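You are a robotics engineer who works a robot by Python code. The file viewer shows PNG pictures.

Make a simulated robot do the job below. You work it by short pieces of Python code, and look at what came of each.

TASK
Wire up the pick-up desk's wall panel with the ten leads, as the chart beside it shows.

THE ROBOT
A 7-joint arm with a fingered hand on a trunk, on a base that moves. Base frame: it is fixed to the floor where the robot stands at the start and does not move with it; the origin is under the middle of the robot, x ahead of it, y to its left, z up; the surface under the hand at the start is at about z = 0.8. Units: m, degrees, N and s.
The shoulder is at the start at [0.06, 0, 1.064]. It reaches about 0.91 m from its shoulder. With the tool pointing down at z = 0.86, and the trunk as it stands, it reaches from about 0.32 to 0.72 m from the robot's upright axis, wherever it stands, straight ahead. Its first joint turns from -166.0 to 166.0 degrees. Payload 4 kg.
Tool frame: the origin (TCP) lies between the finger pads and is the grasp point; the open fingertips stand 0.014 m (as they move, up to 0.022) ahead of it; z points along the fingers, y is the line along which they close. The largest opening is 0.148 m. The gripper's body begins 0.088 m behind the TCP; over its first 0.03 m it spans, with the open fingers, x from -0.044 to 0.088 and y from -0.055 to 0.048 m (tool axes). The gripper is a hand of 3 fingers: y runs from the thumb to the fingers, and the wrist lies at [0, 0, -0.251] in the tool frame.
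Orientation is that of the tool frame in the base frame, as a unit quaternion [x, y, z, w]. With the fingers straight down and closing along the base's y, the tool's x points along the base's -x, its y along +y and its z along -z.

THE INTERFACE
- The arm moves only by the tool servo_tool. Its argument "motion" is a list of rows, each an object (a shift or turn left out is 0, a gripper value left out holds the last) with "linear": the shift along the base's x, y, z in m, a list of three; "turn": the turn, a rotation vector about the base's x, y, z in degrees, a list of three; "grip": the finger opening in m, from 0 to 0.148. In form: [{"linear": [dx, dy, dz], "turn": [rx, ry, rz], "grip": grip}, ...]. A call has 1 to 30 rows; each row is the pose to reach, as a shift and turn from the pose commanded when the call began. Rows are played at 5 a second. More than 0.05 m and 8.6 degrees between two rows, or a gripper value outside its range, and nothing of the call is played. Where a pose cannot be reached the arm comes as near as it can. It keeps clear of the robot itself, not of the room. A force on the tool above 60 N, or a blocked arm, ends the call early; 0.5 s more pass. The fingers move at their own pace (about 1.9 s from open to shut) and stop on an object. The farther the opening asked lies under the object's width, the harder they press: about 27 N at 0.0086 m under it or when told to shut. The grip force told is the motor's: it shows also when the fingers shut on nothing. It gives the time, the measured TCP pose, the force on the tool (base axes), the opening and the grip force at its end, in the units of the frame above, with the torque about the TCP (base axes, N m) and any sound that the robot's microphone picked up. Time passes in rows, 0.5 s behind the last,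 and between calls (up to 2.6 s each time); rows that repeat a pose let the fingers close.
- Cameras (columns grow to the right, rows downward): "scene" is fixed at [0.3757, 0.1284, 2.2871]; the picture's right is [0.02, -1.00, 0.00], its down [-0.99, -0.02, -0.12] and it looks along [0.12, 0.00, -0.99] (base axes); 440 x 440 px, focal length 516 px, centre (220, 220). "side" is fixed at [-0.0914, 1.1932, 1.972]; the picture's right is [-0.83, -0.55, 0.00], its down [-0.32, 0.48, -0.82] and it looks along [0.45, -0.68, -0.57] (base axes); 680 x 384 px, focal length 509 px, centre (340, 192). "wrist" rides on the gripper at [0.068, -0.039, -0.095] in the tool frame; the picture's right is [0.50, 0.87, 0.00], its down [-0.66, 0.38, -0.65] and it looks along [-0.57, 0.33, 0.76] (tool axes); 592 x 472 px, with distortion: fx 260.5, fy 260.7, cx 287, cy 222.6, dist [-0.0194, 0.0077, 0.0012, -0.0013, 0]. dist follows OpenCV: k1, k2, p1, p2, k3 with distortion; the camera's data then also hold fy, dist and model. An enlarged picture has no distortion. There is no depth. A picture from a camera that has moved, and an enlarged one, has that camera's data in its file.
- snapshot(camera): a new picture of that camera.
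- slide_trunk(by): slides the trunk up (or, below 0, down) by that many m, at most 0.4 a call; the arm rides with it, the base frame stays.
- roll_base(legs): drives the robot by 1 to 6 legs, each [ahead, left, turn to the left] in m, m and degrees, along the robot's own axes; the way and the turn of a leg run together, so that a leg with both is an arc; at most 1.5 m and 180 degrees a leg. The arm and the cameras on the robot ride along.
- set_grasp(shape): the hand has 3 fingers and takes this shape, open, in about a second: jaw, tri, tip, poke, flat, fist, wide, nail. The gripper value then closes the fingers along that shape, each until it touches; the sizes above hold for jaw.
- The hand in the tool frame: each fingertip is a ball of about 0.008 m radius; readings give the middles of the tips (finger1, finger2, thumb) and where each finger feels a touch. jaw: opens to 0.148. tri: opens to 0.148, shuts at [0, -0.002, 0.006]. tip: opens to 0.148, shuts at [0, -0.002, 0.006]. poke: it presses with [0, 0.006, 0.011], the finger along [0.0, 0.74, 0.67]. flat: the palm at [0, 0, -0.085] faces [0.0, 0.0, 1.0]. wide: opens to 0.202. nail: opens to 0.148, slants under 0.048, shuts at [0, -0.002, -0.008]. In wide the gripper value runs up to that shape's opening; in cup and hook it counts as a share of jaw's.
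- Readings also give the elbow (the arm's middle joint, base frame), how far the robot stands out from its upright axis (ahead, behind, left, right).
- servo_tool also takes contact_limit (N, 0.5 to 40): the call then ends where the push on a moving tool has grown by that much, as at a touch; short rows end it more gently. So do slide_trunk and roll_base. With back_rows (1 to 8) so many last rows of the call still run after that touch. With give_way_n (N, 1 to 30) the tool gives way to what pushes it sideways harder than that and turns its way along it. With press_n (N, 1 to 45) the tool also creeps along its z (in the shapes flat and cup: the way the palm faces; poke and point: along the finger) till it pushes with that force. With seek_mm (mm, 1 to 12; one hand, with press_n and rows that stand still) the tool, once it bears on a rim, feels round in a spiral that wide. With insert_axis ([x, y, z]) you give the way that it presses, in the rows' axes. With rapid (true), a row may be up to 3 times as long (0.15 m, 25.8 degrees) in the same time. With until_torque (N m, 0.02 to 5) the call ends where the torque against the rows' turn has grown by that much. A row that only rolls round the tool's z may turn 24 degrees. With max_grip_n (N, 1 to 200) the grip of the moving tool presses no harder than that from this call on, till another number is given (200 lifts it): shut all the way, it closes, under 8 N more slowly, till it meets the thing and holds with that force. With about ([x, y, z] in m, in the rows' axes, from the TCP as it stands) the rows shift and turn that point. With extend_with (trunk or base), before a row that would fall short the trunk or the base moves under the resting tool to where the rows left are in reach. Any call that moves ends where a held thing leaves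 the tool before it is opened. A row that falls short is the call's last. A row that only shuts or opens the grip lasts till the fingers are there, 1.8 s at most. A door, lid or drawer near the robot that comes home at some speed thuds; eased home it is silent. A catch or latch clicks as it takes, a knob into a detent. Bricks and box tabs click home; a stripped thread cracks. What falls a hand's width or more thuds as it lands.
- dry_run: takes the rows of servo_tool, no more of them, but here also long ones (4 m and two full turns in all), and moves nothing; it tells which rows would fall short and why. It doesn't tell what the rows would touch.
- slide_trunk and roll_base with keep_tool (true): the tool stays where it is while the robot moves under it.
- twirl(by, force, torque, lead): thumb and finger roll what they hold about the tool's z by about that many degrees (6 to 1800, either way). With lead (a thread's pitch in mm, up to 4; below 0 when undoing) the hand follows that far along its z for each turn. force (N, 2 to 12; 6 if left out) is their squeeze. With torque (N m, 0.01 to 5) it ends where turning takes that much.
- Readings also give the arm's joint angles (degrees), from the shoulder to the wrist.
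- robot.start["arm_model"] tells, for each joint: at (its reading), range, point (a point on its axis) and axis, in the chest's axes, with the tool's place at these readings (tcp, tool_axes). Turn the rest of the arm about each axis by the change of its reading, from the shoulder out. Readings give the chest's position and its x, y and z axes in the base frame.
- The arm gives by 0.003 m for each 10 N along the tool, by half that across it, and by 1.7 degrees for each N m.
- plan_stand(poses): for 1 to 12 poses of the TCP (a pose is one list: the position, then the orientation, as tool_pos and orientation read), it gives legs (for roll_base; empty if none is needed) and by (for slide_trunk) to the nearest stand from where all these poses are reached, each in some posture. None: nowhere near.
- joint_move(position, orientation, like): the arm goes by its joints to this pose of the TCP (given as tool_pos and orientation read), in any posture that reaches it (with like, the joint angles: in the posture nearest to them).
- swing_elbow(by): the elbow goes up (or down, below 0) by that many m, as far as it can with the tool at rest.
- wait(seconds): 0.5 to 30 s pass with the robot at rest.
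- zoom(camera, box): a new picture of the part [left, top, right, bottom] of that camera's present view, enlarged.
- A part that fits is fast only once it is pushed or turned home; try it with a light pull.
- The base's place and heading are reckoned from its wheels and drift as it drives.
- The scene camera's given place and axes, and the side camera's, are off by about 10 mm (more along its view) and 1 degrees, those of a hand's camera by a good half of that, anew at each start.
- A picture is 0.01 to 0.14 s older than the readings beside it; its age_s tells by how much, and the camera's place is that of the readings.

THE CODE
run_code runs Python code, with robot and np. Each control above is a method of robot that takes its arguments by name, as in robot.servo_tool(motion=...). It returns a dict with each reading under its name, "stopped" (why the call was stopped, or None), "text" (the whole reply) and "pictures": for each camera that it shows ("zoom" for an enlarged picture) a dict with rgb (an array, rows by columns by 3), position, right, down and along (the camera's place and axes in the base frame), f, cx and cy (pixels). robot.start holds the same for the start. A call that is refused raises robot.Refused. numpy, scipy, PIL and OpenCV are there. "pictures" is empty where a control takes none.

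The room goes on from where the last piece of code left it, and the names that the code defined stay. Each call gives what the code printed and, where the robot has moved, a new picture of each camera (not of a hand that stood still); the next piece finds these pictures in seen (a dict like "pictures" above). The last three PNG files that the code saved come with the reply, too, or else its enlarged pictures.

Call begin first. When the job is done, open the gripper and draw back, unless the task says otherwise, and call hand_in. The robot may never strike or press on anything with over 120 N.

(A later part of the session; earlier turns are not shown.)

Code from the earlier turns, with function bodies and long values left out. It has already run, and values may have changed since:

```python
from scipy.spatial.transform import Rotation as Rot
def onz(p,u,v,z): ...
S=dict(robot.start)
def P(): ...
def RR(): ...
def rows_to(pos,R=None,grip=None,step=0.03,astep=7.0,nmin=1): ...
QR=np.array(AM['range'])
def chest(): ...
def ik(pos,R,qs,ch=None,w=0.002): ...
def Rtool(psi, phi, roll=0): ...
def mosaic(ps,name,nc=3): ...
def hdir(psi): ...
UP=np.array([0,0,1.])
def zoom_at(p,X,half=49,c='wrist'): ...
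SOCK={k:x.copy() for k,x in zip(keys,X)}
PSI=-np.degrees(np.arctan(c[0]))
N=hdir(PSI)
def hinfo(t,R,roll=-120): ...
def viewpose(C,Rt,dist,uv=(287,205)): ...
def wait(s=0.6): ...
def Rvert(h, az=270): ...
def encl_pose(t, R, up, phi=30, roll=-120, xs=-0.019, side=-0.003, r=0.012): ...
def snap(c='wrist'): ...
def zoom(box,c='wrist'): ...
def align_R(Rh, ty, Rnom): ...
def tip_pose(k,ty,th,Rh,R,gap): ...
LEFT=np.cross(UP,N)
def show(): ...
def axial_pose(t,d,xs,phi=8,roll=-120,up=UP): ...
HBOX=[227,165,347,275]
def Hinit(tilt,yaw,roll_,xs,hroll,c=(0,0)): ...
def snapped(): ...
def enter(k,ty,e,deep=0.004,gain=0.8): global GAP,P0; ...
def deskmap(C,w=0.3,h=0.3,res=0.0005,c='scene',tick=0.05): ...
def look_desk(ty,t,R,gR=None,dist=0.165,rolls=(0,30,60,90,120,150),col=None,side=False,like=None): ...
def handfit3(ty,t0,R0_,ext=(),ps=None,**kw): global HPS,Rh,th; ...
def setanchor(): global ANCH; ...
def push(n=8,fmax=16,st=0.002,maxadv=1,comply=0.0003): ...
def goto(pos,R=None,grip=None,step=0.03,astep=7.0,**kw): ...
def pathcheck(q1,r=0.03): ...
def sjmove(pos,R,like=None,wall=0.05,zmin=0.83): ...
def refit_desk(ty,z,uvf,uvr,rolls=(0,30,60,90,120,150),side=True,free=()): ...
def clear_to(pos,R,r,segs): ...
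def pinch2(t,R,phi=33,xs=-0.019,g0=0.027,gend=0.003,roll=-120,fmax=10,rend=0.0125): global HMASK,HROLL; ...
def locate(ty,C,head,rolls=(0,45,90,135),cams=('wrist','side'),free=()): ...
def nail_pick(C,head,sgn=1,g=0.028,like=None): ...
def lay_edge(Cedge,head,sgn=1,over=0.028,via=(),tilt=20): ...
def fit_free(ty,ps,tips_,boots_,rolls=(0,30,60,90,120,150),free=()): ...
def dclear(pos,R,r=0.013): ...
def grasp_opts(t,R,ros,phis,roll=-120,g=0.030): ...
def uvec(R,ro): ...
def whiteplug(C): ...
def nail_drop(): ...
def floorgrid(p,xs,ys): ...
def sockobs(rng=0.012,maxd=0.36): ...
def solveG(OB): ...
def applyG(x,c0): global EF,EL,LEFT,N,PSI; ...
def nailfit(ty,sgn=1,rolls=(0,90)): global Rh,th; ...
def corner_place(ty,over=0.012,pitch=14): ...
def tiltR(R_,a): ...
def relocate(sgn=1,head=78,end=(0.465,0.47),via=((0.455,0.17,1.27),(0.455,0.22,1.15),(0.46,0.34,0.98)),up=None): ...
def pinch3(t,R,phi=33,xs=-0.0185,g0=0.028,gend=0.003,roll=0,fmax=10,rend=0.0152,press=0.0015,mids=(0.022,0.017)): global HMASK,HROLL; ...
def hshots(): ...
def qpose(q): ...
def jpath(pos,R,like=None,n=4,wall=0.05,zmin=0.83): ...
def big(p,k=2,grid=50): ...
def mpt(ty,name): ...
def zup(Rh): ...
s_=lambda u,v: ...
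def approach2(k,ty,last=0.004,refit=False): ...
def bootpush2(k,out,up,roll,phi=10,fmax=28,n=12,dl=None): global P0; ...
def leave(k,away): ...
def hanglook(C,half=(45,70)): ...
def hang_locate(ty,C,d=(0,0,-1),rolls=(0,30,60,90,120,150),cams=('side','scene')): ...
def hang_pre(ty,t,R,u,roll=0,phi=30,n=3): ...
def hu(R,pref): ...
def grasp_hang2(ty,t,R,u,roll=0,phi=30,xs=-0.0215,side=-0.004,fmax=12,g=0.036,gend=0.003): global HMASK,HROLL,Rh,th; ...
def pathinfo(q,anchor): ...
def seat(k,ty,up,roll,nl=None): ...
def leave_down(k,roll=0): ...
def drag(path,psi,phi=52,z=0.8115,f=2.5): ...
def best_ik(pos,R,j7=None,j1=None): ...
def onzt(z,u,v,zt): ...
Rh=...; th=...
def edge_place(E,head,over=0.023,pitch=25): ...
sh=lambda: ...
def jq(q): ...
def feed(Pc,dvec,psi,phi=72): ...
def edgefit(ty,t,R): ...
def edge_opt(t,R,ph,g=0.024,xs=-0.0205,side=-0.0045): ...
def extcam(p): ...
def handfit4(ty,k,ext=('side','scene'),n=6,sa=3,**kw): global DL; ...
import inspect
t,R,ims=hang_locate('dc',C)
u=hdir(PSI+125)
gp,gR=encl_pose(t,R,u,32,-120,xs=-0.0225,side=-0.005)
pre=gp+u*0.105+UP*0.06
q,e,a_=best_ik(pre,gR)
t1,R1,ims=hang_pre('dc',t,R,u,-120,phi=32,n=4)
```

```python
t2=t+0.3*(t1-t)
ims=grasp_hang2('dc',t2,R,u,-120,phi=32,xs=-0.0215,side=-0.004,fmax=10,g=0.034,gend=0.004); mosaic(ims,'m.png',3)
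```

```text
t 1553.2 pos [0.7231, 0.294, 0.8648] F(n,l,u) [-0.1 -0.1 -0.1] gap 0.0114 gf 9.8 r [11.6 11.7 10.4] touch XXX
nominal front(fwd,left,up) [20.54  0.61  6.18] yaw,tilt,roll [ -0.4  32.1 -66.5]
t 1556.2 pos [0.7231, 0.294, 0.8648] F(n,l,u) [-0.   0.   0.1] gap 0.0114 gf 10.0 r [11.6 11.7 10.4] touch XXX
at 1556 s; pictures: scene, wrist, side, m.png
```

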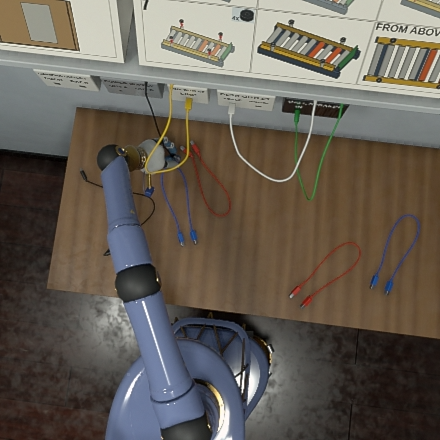

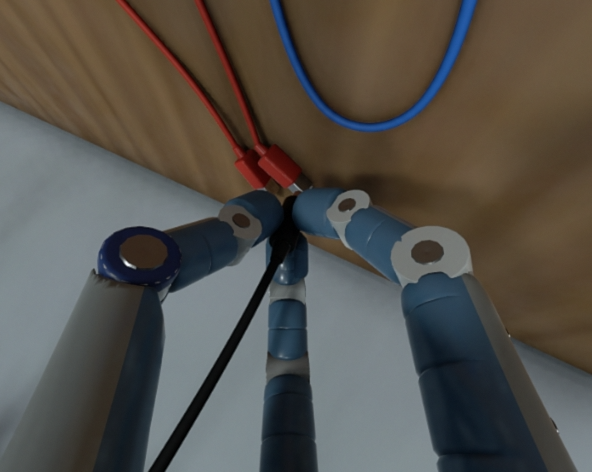

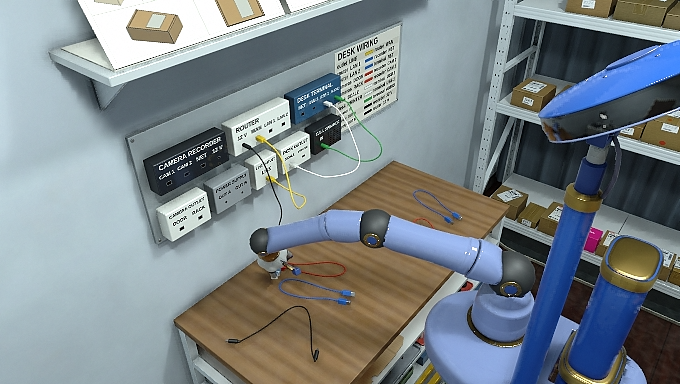

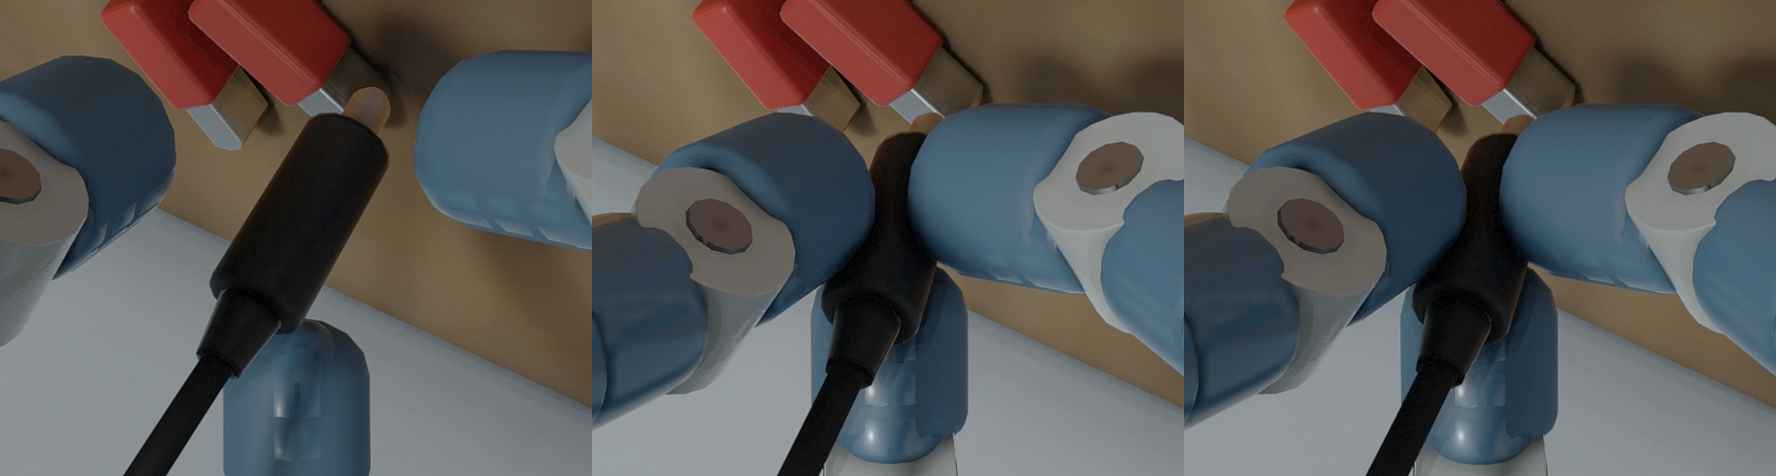

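```python
ims=handfit3('dc',th,Rh); mosaic(ims,'m.png',3)
goto(P()+UP*0.09+LEFT*0.06-N*0.02,RR(),step=0.012); show()
k='OUTB'
Rn=axial_pose(SOCK[k],N,0,28,-120,LEFT)[1]; Ri=align_R(Rh,'dc',Rn); pp=tip_pose(k,'dc',th,Rh,Ri,0.07)+LEFT*0.05
q,e,a_=best_ik(pp,Ri); print(pp,q.round(0),e,pathcheck(q),pathinfo(q,SOCK['RT12']))
```

```text
    front(fwd,left,up) [ 2.56  9.37 11.9 ] yaw,tilt,roll [-17.2  23.5 -64.7] 0.37 []
    front(fwd,left,up) [ 4.03  8.57 11.12] yaw,tilt,roll [-17.1  17.2 -48.3] 0.36 []
    front(fwd,left,up) [19.39 -1.52  3.88] yaw,tilt,roll [-10.4  32.9 -58.4] 0.36 []
t 1558.8 pos [0.7104, 0.356, 0.9551] F(n,l,u) [-0.4 -0.8  0.2] gap 0.0114 gf 10.0 r [11.6 11.7 10.4] touch XXX
[0.7246 0.374  1.1455] [-36.  41.   0.  80.  89. -60. -99.] 1.1627425779341972e-05 (0.002, 0.917) ([0.341, 0.387, 0.403, 0.378, 0.311, 0.22, 0.172], [[0.71, 0.36, 0.96], [0.73, 0.48, 0.95], [0.75, 0.57, 0.99], [0.78, 0.61, 1.07], [0.8, 0.57, 1.13], [0.79, 0.48, 1.16], [0.72, 0.37, 1.15]])
at 1559 s; pictures: scene, wrist, side, m.png
```

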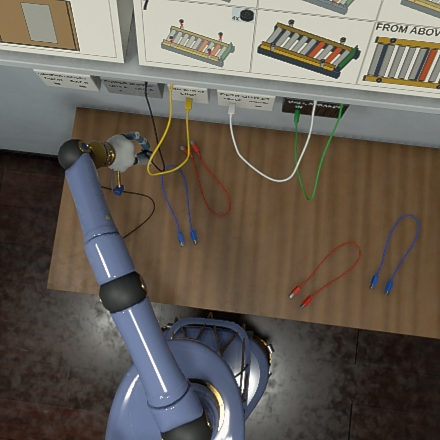

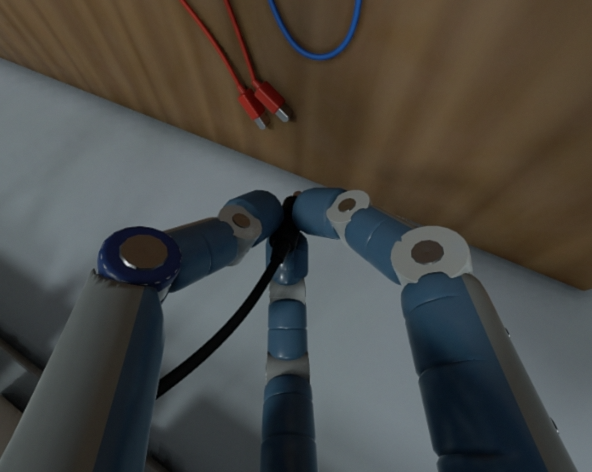

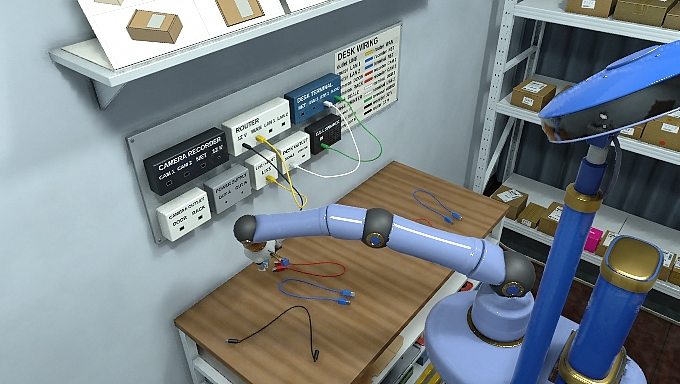

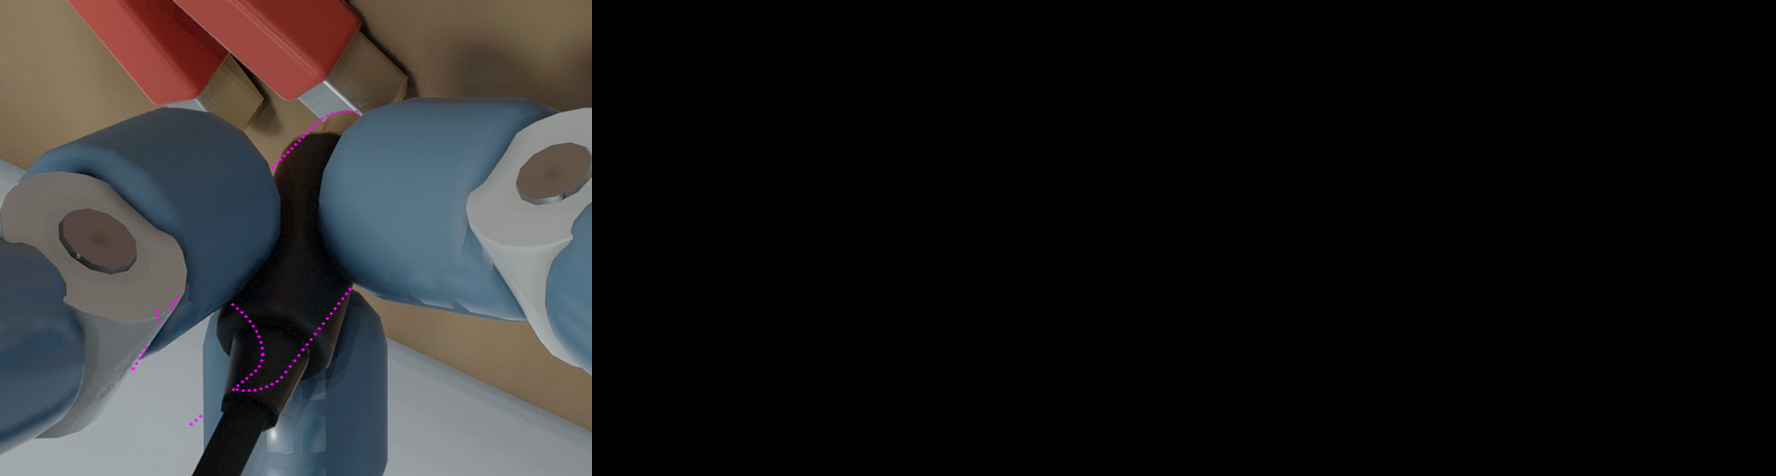

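```python
print(QR)
gp,gR=encl_pose(t2,R,u,32,-120,xs=-0.0215,side=-0.004); th=gR.inv().apply(t2-gp); Rh=gR.as_matrix().T@R; print(hinfo(th,Rh,-120))
Rn=axial_pose(SOCK[k],N,0,30,-120,LEFT)[1]; Ri=align_R(Rh,'dc',Rn); pp=tip_pose(k,'dc',th,Rh,Ri,0.07)+LEFT*0.05
rows=rows_to(pp,Ri,None,0.02,6); print(len(rows)); print(robot.dry_run(motion=rows)['text'])
q=np.array(S['joint angles'])
from scipy.spatial.transform import Slerp
sl=Slerp([0,1],Rot.concatenate([RR(),Ri]))
for f in np.linspace(0,1,7):
    p_=P()+(pp-P())*f; q,e,a_=ik(p_,sl(f),q); print(q.round(0),round(e,4),(p_-sl(f).apply([0,0,0.251])).round(2),(p_+sl(f).apply([0.068,-0.039,-0.095])).round(2))
```

```text
[[-164.  164.]
 [ -84.  118.]
 [-147.  147.]
 [   2.  147.]
 [-164.  164.]
 [-115.  115.]
 [-172.  172.]]
front(fwd,left,up) [21.11 -0.    8.79] yaw,tilt,roll [  0.   32.  -66.7]
16
every row is in reach
fingertips at the last pose, as now bent (base frame): [[0.72, 0.395, 1.135], [0.709, 0.382, 1.145], [0.709, 0.382, 1.125]]
[-28.  66.  -0.  39. -34.  74. -26.] 0.0 [0.65 0.48 1.17] [0.61 0.4  1.01]
[-33.  54.  -6.  60. -38.  58.  -6.] 0.0 [0.6  0.48 1.18] [0.6  0.41 1.02]
[-41.  48. -15.  72. -45.  48.  15.] 0.0 [0.56 0.48 1.18] [0.6  0.42 1.02]
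[-51.  47. -26.  79. -54.  42.  39.] 0.0 [0.53 0.5  1.18] [0.61 0.44 1.03]
[-60.  49. -36.  83. -63.  41.  62.] 0.0 [0.51 0.51 1.16] [0.62 0.45 1.04]
[-65.  54. -44.  82. -67.  45.  81.] 0.0 [0.51 0.53 1.15] [0.64 0.47 1.05]
[-68.  60. -48.  77. -67.  52.  95.] 0.0 [0.51 0.55 1.13] [0.66 0.48 1.07]
at 1559 s; pictures: scene, wrist, side
```

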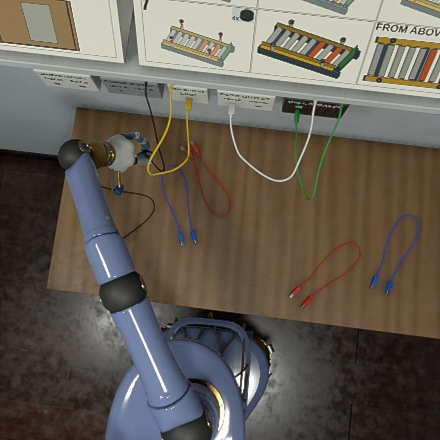

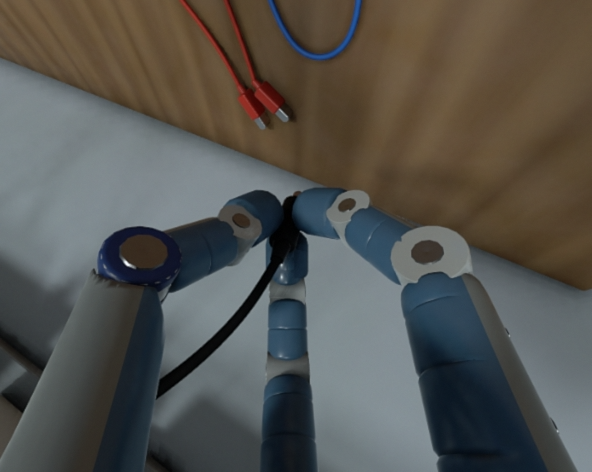

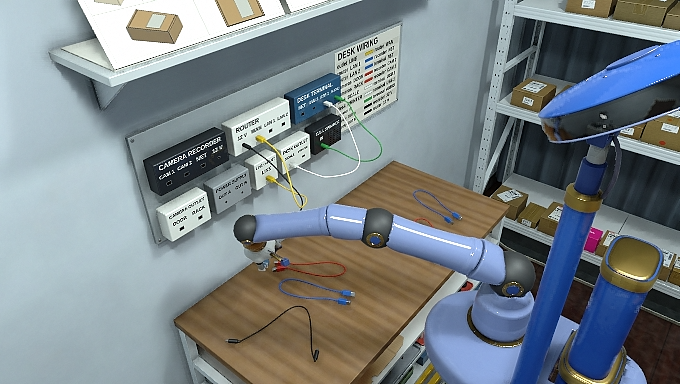

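```python
goto(pp,Ri,step=0.012,astep=4); wait(1.5); show(); print(S['joint angles'])
th,Rh=Hinit(30,0,0,-0.0165,-120,c=(0,-0.003)); print(hinfo(th,Rh,-120))
ims=handfit3('dc',th,Rh,ext=('side','scene'),n=8); mosaic(ims,'m.png',3)
```

```text
t 1565.5 pos [0.7084, 0.3893, 1.1348] F(n,l,u) [ 0.   0.2 -0.2] gap 0.0115 gf 9.7 r [10.7 12.2 10.4] touch XXX
[-67.0, 59.6, -47.4, 76.8, -67.6, 52.3, 94.8]
front(fwd,left,up) [19.29 -0.    5.25] yaw,tilt,roll [ 0. 30.  0.]
    front(fwd,left,up) [21.24 -2.18  2.12] yaw,tilt,roll [-2.4 13.   1.7] 0.53 [array([-0.2, -0.2]), array([0.2, 0.3])]
    front(fwd,left,up) [21.55 -2.22  2.06] yaw,tilt,roll [-1.6 13.5  8.8] 0.5 [array([-0.3, -0.2]), array([0.4, 0. ])]
    front(fwd,left,up) [19.69 -1.51  1.33] yaw,tilt,roll [-6.4 20.7 15.2] 0.27 [array([-0.9, -1.5]), array([-0.6,  1.7])]
at 1565 s; pictures: scene, wrist, side, m.png
```

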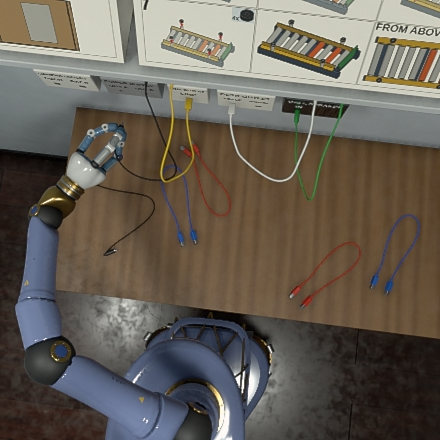

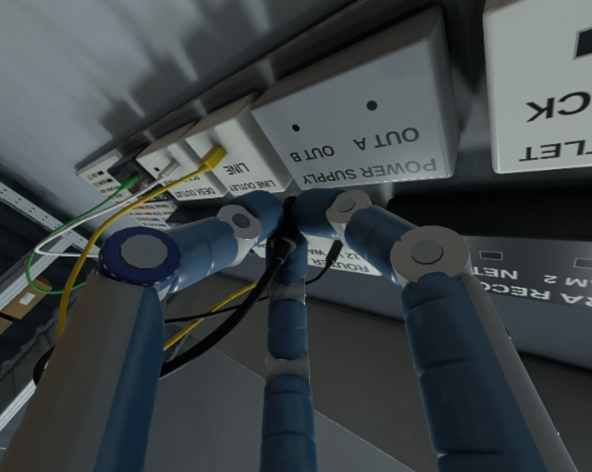

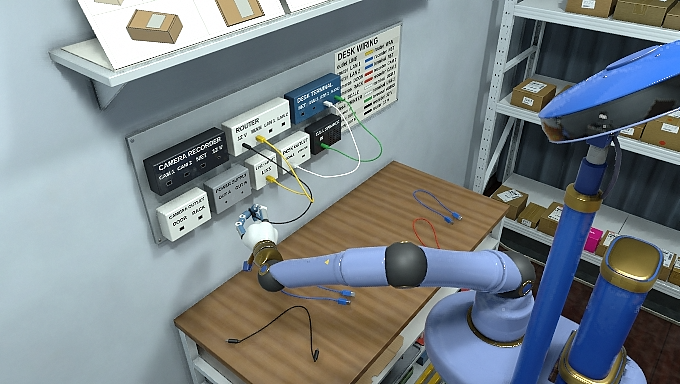

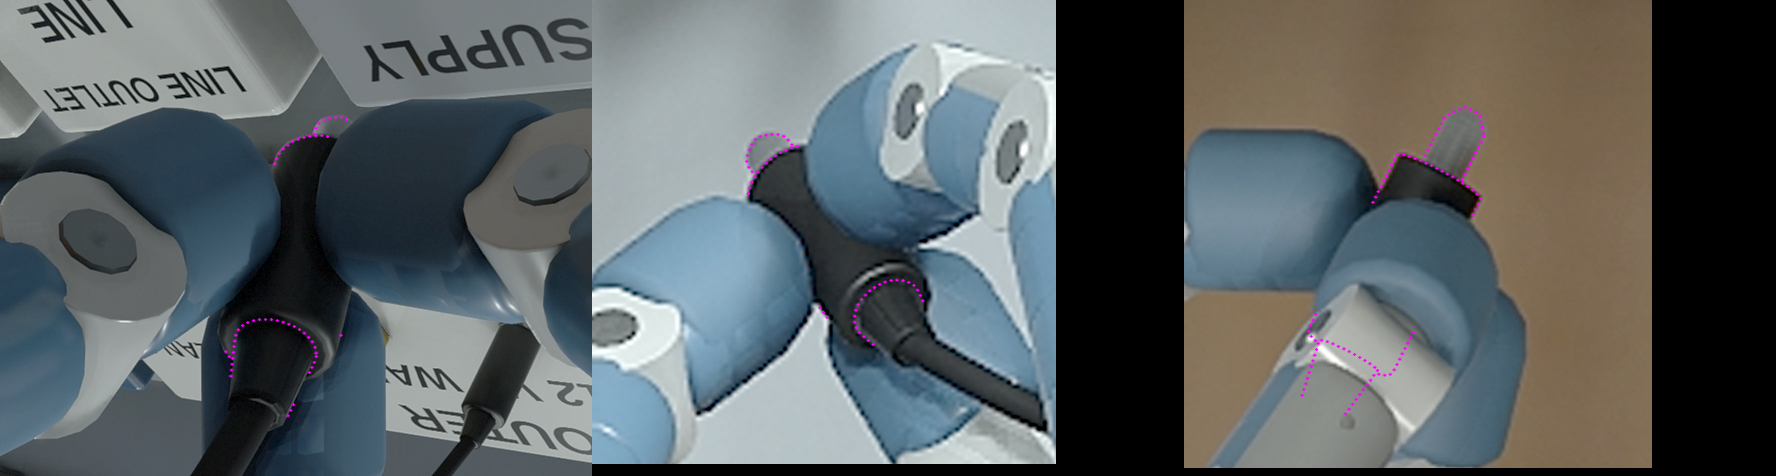

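```python
setanchor()
Ri=align_R(Rh,'dc',RR()); goto(tip_pose(k,'dc',th,Rh,Ri,0.045),Ri,step=0.008,astep=3); wait(1)
ims0=handfit4('dc',k); setanchor()
e,ims=approach2(k,'dc'); show(); mosaic(ims0+ims,'m.png',3)
```

```text
DL [ 1.8 -0.8 -2.3] ['OUTB', 'OUTA']
    front(fwd,left,up) [20.82 -1.84  1.91] yaw,tilt,roll [ -2.5  11.  -10.9] 0.52 [array([-0.1, -0.1]), array([0.2, 0. ])]
    front(fwd,left,up) [20.82 -1.83  1.91] yaw,tilt,roll [-2.4 11.1 21.5] 0.51 [array([-0.1, -0.1]), array([0.2, 0. ])]
    front(fwd,left,up) [20.79 -1.82  1.92] yaw,tilt,roll [-2.4 11.1 -9.4] 0.51 [array([-0.1, -0. ]), array([0.1, 0. ])]
OUTB: cam [ 1.1 -0.6 -0.1] ['OUTA'] 1.11 | err n,l,u [15.69 -0.28  2.46] | plug ypr [   0.1   -0.2 -101.9] | fit 0.00 front(fwd,left,up) [20.82 -1.84  1.91] yaw,tilt,roll [ -2.5  11.  -10.9] gap 0.0118
OUTB: cam [ 0.2  0.3 -1.3] ['OUTA'] 0.61 | err n,l,u [ 3.06  0.03 -0.61] | plug ypr [   0.1   -0.2 -102. ] | fit 0.00 front(fwd,left,up) [20.82 -1.84  1.91] yaw,tilt,roll [ -2.5  11.  -10.9] gap 0.0119
t 1573.0 pos [0.7693, 0.3306, 1.1345] F(n,l,u) [-0.   0.1  0. ] gap 0.0119 gf 10.2 r [10.7 11.1 10.4] touch XXX
at 1573 s; pictures: scene, wrist, side, m.png
```

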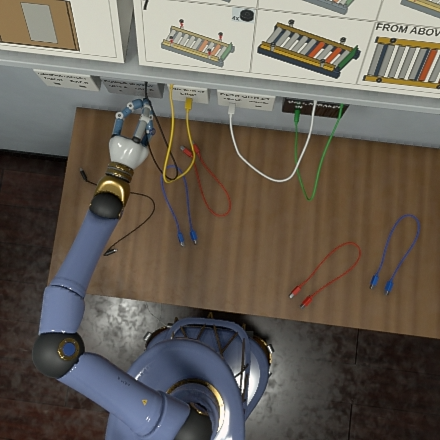

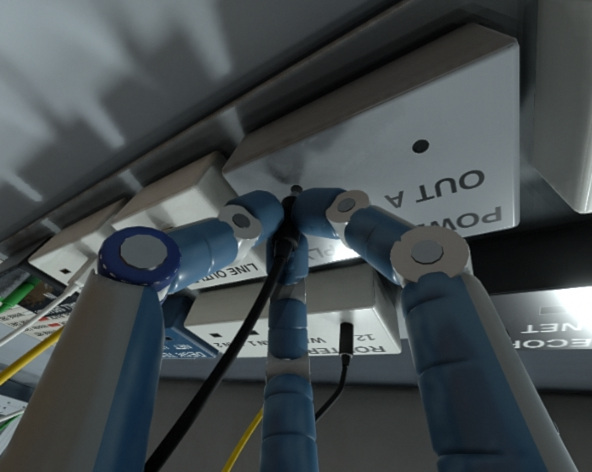

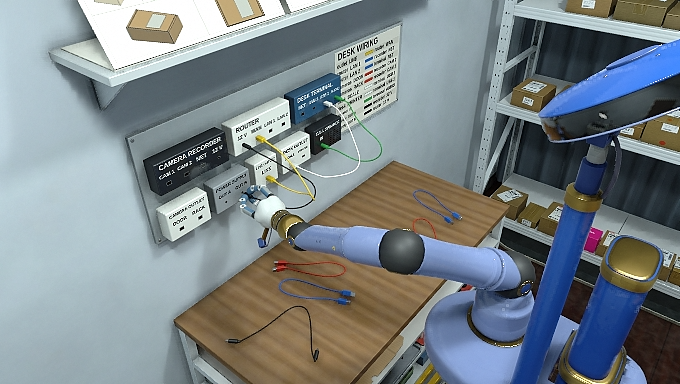

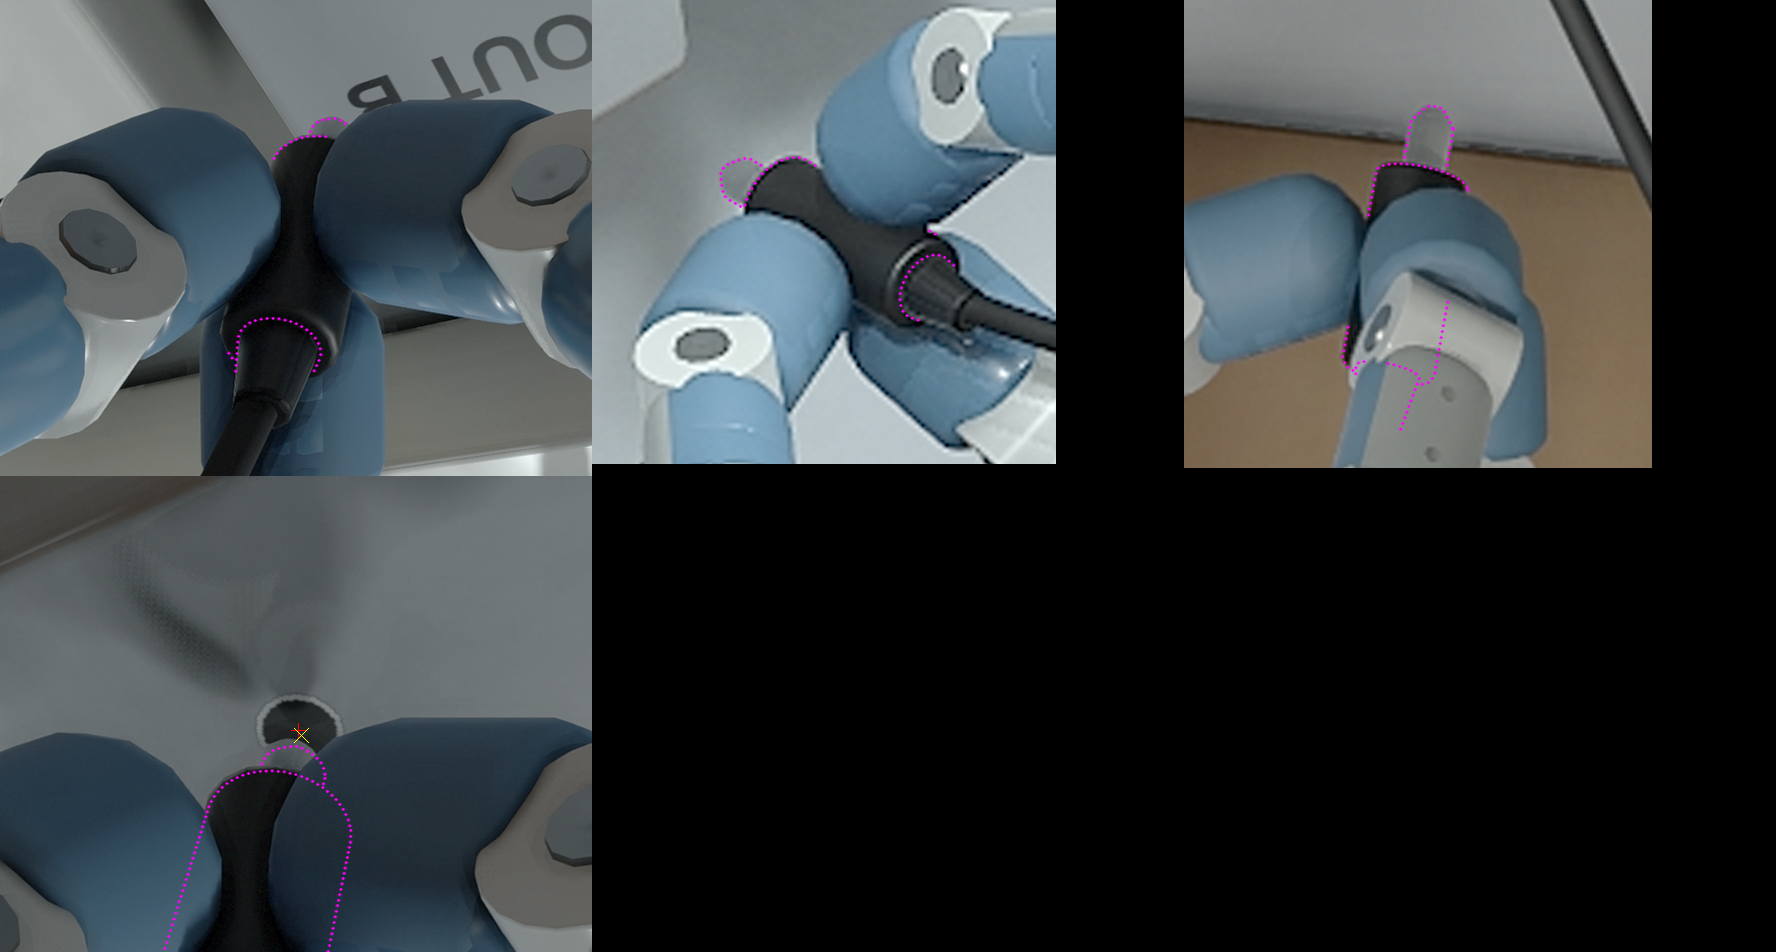

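```python
ok=enter(k,'dc',e,gain=0.2)
if ok: got=push(7,fmax=14,st=0.002,maxadv=0.013); print(got); show()
z=zoom(HBOX)
```

```text
t 1577.0 pos [0.7751, 0.3305, 1.1354] F(n,l,u) [-0.3  0.5  0.2] gap 0.012 gf 10.1 r [10.7 11.7 11.4] touch XXX
adv 2.8 STOP
at 1577 s; pictures: scene, wrist, side, 2382_zoom.png
```

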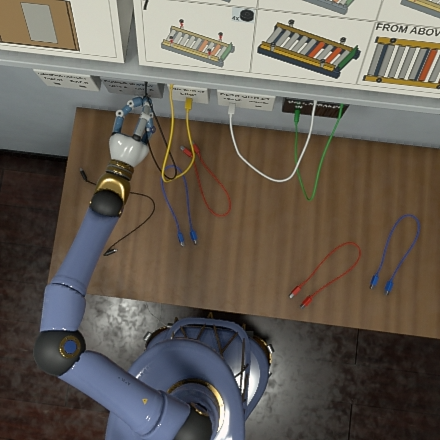

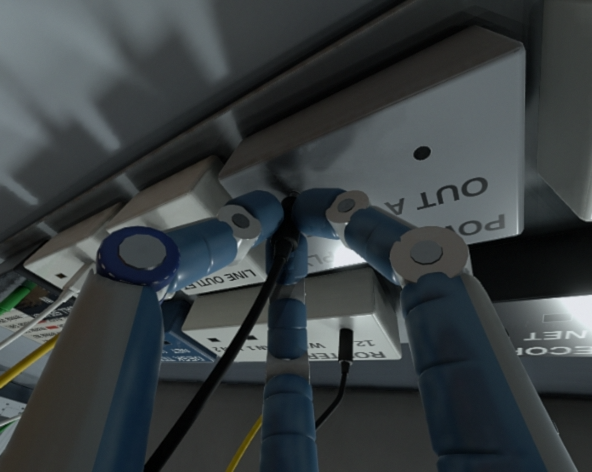

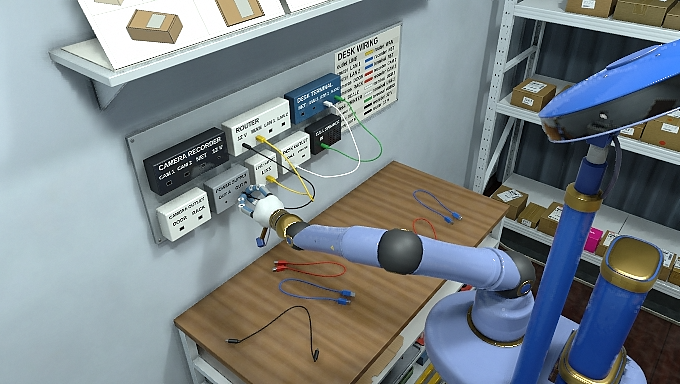

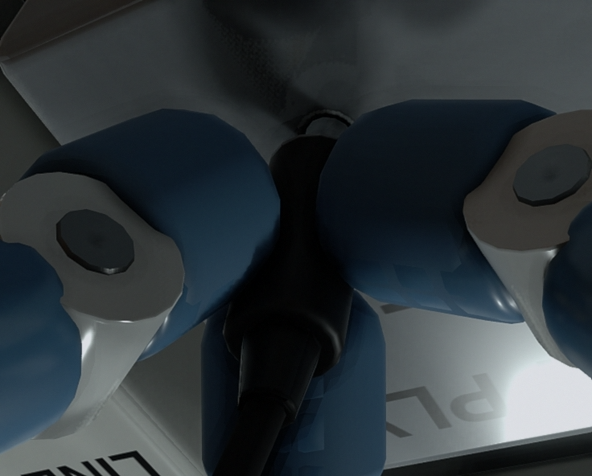

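```python
got=push(7,fmax=14,st=0.002,maxadv=0.0135); print(got); show()
z=zoom(HBOX)
```

```text
adv 2.8 [-3.8  0.7  0.4] gap 0.012  
    adv 5.2 [-4.7  0.2  0.5] gap 0.0119  
    adv 5.1 [-7.  -0.  -0.5] gap 0.0116  
    adv 5.8 [-9.3 -0.6 -0.2] gap 0.0121  
    adv 8.1 [-12.1   0.   -0.8] gap 0.0125  
    adv 10.8 [-8.7  0.1  0.6] gap 0.0126 SNAP 
    adv 11.1 [-12.   -0.7  -0.3] gap 0.0123  
True
t 1587.5 pos [0.7832, 0.3284, 1.1339] F(n,l,u) [-12.   -0.7  -0.3] gap 0.0123 gf 10.6 r [11.2 12.5 11.2] touch XXX
at 1588 s; pictures: scene, wrist, side, 2391_zoom.png
```

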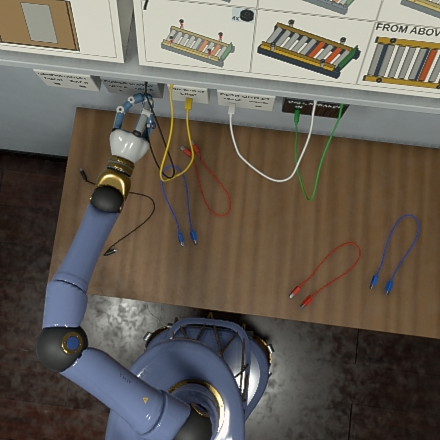

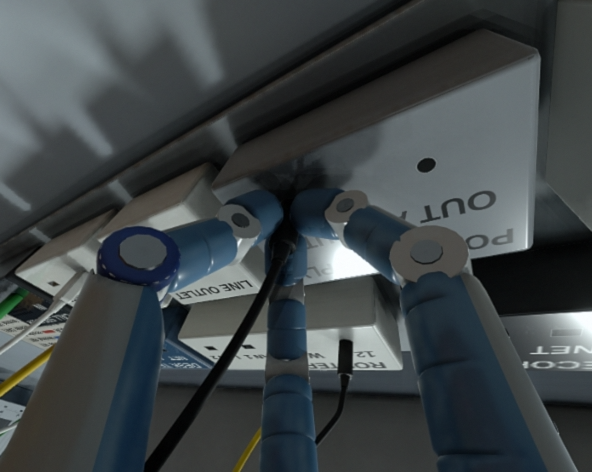

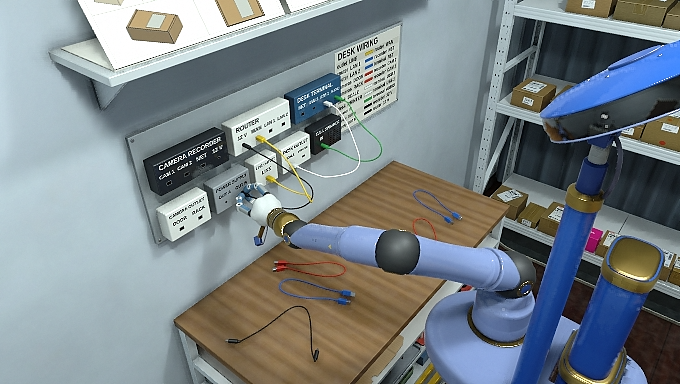

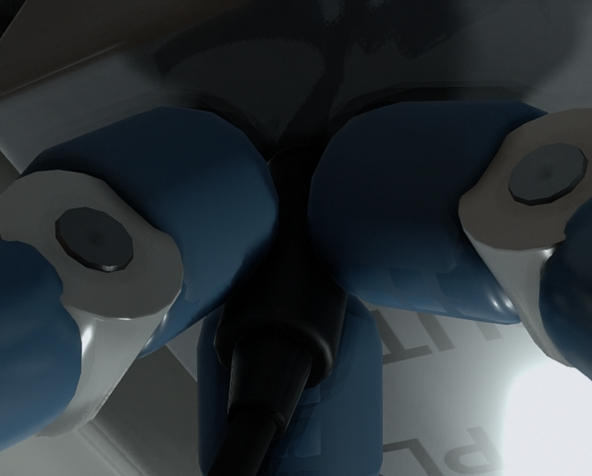

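```python
leave('OUTB',LEFT)
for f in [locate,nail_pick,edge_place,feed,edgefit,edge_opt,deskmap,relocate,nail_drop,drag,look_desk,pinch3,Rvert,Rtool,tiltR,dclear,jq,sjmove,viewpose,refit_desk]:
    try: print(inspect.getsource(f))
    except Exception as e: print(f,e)
```

```text
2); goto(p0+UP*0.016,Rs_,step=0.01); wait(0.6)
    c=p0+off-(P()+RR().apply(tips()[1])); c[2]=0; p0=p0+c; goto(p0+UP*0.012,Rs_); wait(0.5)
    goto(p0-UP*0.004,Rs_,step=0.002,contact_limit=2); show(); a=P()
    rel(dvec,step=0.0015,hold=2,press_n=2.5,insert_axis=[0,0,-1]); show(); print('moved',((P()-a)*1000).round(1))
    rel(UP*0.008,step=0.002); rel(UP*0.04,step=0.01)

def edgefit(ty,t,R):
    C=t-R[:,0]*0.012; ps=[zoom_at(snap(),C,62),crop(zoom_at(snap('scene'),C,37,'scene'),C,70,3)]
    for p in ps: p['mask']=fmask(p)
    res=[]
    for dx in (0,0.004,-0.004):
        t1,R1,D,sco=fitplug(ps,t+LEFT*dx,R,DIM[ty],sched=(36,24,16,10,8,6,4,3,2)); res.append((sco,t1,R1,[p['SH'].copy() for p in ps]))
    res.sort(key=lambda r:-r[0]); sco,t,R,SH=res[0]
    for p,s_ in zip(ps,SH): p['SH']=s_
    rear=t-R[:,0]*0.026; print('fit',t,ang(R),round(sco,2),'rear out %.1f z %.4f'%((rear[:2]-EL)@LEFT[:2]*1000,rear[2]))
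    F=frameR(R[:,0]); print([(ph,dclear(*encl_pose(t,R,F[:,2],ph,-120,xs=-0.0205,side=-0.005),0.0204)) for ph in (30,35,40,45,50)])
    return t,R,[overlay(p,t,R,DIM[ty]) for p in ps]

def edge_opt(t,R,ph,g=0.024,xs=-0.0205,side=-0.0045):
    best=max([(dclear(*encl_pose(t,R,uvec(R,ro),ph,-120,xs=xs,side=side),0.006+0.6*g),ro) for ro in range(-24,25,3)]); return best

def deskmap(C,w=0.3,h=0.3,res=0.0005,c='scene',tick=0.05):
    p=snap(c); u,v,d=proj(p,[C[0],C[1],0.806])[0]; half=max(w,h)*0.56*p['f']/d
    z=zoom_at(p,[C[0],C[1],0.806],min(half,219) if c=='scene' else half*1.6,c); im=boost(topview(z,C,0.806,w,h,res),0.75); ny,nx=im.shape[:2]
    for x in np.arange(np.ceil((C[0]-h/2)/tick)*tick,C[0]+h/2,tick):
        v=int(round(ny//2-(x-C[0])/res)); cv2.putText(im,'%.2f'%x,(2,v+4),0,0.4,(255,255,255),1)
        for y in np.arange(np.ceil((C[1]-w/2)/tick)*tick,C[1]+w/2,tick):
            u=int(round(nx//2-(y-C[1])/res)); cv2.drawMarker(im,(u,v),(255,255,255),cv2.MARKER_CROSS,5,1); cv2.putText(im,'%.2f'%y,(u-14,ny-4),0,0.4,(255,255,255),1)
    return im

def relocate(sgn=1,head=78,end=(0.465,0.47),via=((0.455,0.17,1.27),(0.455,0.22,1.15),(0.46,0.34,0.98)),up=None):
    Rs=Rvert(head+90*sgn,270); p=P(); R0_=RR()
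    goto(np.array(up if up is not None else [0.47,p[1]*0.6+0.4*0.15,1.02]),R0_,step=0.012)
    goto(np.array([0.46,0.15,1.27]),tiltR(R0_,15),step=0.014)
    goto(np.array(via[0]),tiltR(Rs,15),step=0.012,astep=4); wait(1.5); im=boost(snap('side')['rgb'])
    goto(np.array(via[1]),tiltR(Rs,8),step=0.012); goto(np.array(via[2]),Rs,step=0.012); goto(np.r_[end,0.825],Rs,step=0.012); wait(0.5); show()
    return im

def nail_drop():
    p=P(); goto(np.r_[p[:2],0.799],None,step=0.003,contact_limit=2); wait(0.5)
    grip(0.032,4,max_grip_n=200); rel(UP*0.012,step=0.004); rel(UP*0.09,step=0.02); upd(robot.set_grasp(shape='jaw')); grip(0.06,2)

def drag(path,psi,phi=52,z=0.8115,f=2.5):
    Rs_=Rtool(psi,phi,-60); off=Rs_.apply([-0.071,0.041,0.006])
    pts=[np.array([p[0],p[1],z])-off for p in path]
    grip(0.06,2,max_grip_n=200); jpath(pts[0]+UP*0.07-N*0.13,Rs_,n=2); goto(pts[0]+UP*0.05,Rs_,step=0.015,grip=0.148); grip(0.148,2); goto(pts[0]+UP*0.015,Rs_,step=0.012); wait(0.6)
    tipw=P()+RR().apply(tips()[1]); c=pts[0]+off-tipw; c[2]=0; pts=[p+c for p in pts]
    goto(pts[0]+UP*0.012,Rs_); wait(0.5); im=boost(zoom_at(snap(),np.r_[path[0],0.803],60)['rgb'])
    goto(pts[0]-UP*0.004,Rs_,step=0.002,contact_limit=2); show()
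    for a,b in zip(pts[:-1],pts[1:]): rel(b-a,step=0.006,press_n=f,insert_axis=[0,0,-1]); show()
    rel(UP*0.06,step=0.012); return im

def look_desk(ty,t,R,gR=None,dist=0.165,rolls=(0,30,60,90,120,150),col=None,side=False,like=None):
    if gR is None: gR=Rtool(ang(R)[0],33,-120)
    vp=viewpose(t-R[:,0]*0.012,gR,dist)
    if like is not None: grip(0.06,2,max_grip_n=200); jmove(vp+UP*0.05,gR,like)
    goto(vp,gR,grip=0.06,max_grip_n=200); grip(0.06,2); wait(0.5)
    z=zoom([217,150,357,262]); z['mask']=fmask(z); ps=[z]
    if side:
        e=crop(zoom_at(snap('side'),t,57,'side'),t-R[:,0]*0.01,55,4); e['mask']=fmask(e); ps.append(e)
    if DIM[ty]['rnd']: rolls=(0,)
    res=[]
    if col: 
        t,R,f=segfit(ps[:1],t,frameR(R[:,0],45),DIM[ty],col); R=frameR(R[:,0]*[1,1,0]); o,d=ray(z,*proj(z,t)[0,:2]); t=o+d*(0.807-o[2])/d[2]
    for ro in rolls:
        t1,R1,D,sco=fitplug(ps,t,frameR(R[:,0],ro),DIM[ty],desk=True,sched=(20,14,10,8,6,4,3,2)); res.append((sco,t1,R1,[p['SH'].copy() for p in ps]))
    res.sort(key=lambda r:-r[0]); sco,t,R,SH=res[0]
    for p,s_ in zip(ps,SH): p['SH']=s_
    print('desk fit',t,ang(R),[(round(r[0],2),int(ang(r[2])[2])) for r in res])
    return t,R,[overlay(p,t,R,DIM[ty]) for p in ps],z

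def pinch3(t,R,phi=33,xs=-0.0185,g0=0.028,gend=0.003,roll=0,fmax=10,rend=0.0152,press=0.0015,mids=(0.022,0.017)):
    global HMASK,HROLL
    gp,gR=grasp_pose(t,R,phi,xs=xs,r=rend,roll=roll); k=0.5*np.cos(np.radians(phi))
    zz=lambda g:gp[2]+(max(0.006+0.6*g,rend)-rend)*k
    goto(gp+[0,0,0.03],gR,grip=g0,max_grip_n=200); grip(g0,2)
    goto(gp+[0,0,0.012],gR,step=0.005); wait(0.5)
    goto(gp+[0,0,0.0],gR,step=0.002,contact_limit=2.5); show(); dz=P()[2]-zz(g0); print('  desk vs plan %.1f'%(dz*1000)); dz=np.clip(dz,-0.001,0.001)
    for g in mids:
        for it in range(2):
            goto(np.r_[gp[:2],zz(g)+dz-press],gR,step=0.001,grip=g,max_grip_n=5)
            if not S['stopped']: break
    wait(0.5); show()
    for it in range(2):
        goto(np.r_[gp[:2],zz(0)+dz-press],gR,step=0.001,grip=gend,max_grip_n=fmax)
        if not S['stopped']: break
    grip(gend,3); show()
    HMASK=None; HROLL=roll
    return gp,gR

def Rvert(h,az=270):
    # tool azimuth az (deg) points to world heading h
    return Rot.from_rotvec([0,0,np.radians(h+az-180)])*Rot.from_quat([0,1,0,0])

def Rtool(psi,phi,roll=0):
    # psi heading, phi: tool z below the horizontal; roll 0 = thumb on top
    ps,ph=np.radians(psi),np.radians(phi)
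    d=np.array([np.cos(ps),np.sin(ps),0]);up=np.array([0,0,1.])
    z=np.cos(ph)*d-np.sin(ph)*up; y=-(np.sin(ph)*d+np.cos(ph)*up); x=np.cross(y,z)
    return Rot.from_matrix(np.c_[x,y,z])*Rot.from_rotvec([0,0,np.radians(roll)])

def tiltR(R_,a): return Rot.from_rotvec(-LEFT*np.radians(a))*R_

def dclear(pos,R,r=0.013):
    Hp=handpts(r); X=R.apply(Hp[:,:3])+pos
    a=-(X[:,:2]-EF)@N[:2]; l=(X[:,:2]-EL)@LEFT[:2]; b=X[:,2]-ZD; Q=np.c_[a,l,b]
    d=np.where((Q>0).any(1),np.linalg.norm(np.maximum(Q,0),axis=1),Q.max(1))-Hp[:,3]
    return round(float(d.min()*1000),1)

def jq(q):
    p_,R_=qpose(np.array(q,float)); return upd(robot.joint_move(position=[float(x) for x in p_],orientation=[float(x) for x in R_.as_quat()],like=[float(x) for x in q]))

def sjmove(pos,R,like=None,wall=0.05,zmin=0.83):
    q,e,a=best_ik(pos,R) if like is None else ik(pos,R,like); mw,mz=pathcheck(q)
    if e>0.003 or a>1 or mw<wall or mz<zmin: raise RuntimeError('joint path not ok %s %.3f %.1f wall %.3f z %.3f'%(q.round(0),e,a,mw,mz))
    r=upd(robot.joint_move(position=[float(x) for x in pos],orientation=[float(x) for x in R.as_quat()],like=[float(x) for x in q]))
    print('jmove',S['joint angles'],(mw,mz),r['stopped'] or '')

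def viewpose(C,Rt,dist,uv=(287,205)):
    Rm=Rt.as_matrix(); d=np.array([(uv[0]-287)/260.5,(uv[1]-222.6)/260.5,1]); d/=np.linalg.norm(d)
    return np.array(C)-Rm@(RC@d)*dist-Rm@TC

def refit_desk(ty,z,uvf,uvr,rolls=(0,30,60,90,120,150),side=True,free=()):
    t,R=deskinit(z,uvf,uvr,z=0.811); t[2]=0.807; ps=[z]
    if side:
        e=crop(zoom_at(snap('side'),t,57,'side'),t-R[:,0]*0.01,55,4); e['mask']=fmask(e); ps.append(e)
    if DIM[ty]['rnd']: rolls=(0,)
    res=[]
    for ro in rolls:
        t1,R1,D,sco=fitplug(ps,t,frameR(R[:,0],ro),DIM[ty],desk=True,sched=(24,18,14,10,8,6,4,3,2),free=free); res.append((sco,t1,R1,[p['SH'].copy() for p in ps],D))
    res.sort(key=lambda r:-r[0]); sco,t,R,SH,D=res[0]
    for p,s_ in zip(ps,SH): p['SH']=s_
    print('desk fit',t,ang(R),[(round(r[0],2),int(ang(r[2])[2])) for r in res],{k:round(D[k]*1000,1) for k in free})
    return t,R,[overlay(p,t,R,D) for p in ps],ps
at 1597 s; pictures: scene, wrist, side
```

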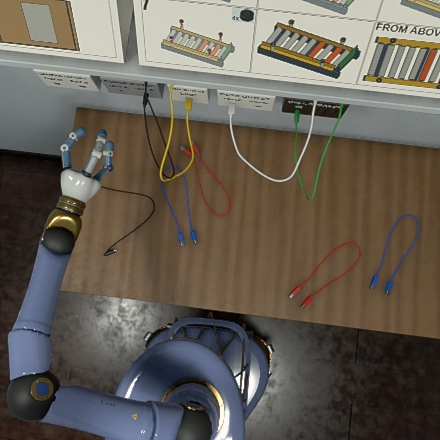

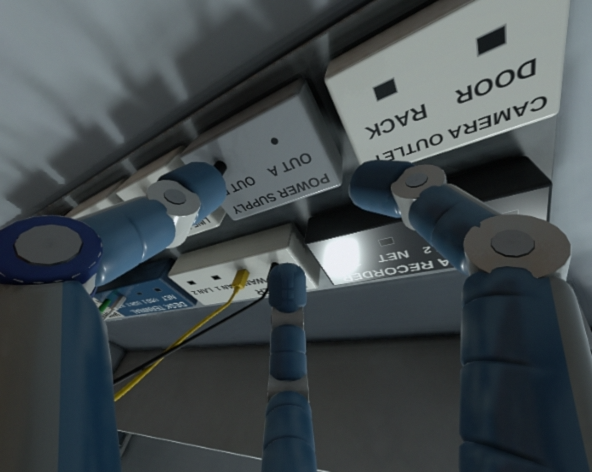

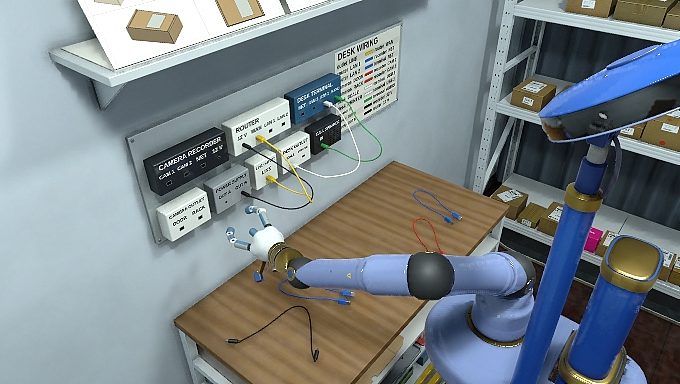

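```python
z1=zoom_at(snap('side'),np.array([0.57,0.47,0.805]),60,'side')
z2=zoom_at(snap('scene'),np.array([0.46,0.47,0.805]),37,'scene')
```

```text
at 1597 s; pictures: 2401_zoom.png, 2403_zoom.png
```

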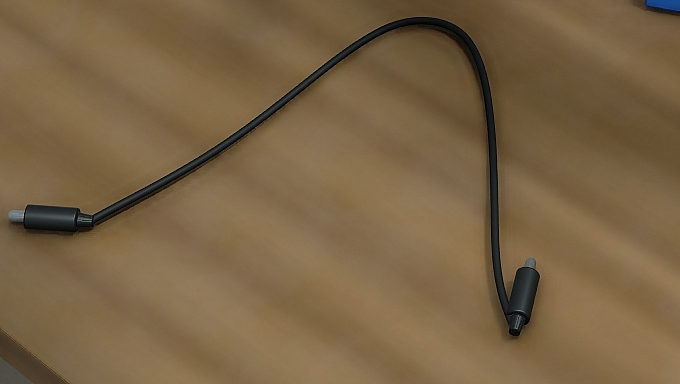

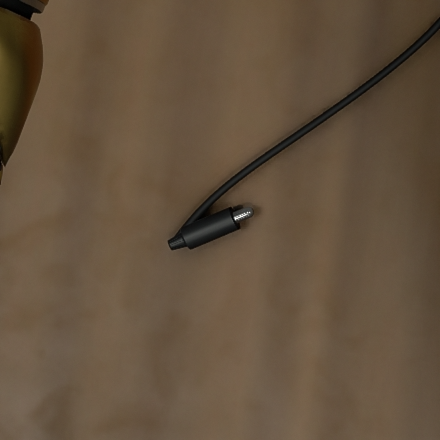

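```python
for uv in [(50,218),(92,221),(150,188),(200,158),(250,126),(330,65),(420,22),(490,120),(495,270),(515,325),(525,288)]:
    print(uv,onz(z1,*uv,0.803).round(4))
print(S['joint angles'],P(),chest()[0])
```

```text
(50, 218) [0.6862 0.5585 0.803 ]
(92, 221) [0.667  0.5489 0.803 ]
(150, 188) [0.6556 0.5179 0.803 ]
(200, 158) [0.6462 0.4898 0.803 ]
(250, 126) [0.6374 0.4601 0.803 ]
(330, 65) [0.6271 0.4057 0.803 ]
(420, 22) [0.6041 0.3566 0.803 ]
(490, 120) [0.5339 0.3922 0.803 ]
(495, 270) [0.4785 0.4681 0.803 ]
(515, 325) [0.4521 0.4895 0.803 ]
(525, 288) [0.46   0.4692 0.803 ]
[-80.5, 57.1, -60.6, 95.8, -92.9, 28.7, 121.6] [0.6939 0.4377 1.135 ] [-0.0078  0.2366  1.1111]
at 1597 s; pictures: none, as the robot has not moved
```

```python
goto(P()-N*0.10+LEFT*0.02,RR(),step=0.02)
im=drag([(0.6462,0.4898),(0.545,0.462)],15)
z1=zoom_at(snap('side'),np.array([0.55,0.45,0.805]),60,'side')
```

```text
jpath [-58.2, 37.4, -23.8, 106.4, 11.5, 3.0, 131.6] 0.198 0.891
STOPPED stopped in row 9: the force on the tool changed by as much a
t 1610.5 pos [0.7047, 0.5038, 0.8667] F(n,l,u) [-0.4  0.6  2. ] gap 0.1467 gf 0.1 r [81.3 82.  82.4] touch ---
  stopped: stopped in row 9: the force on the tool changed by as much as was aske
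t 1614.6 pos [0.6037, 0.475, 0.8671] F(n,l,u) [ 0.2 -0.2  2.8] gap 0.1472 gf 0.0 r [81.3 81.9 82.4] touch ---
at 1616 s; pictures: scene, wrist, side, 2415_zoom.png, 2420_zoom.png
```

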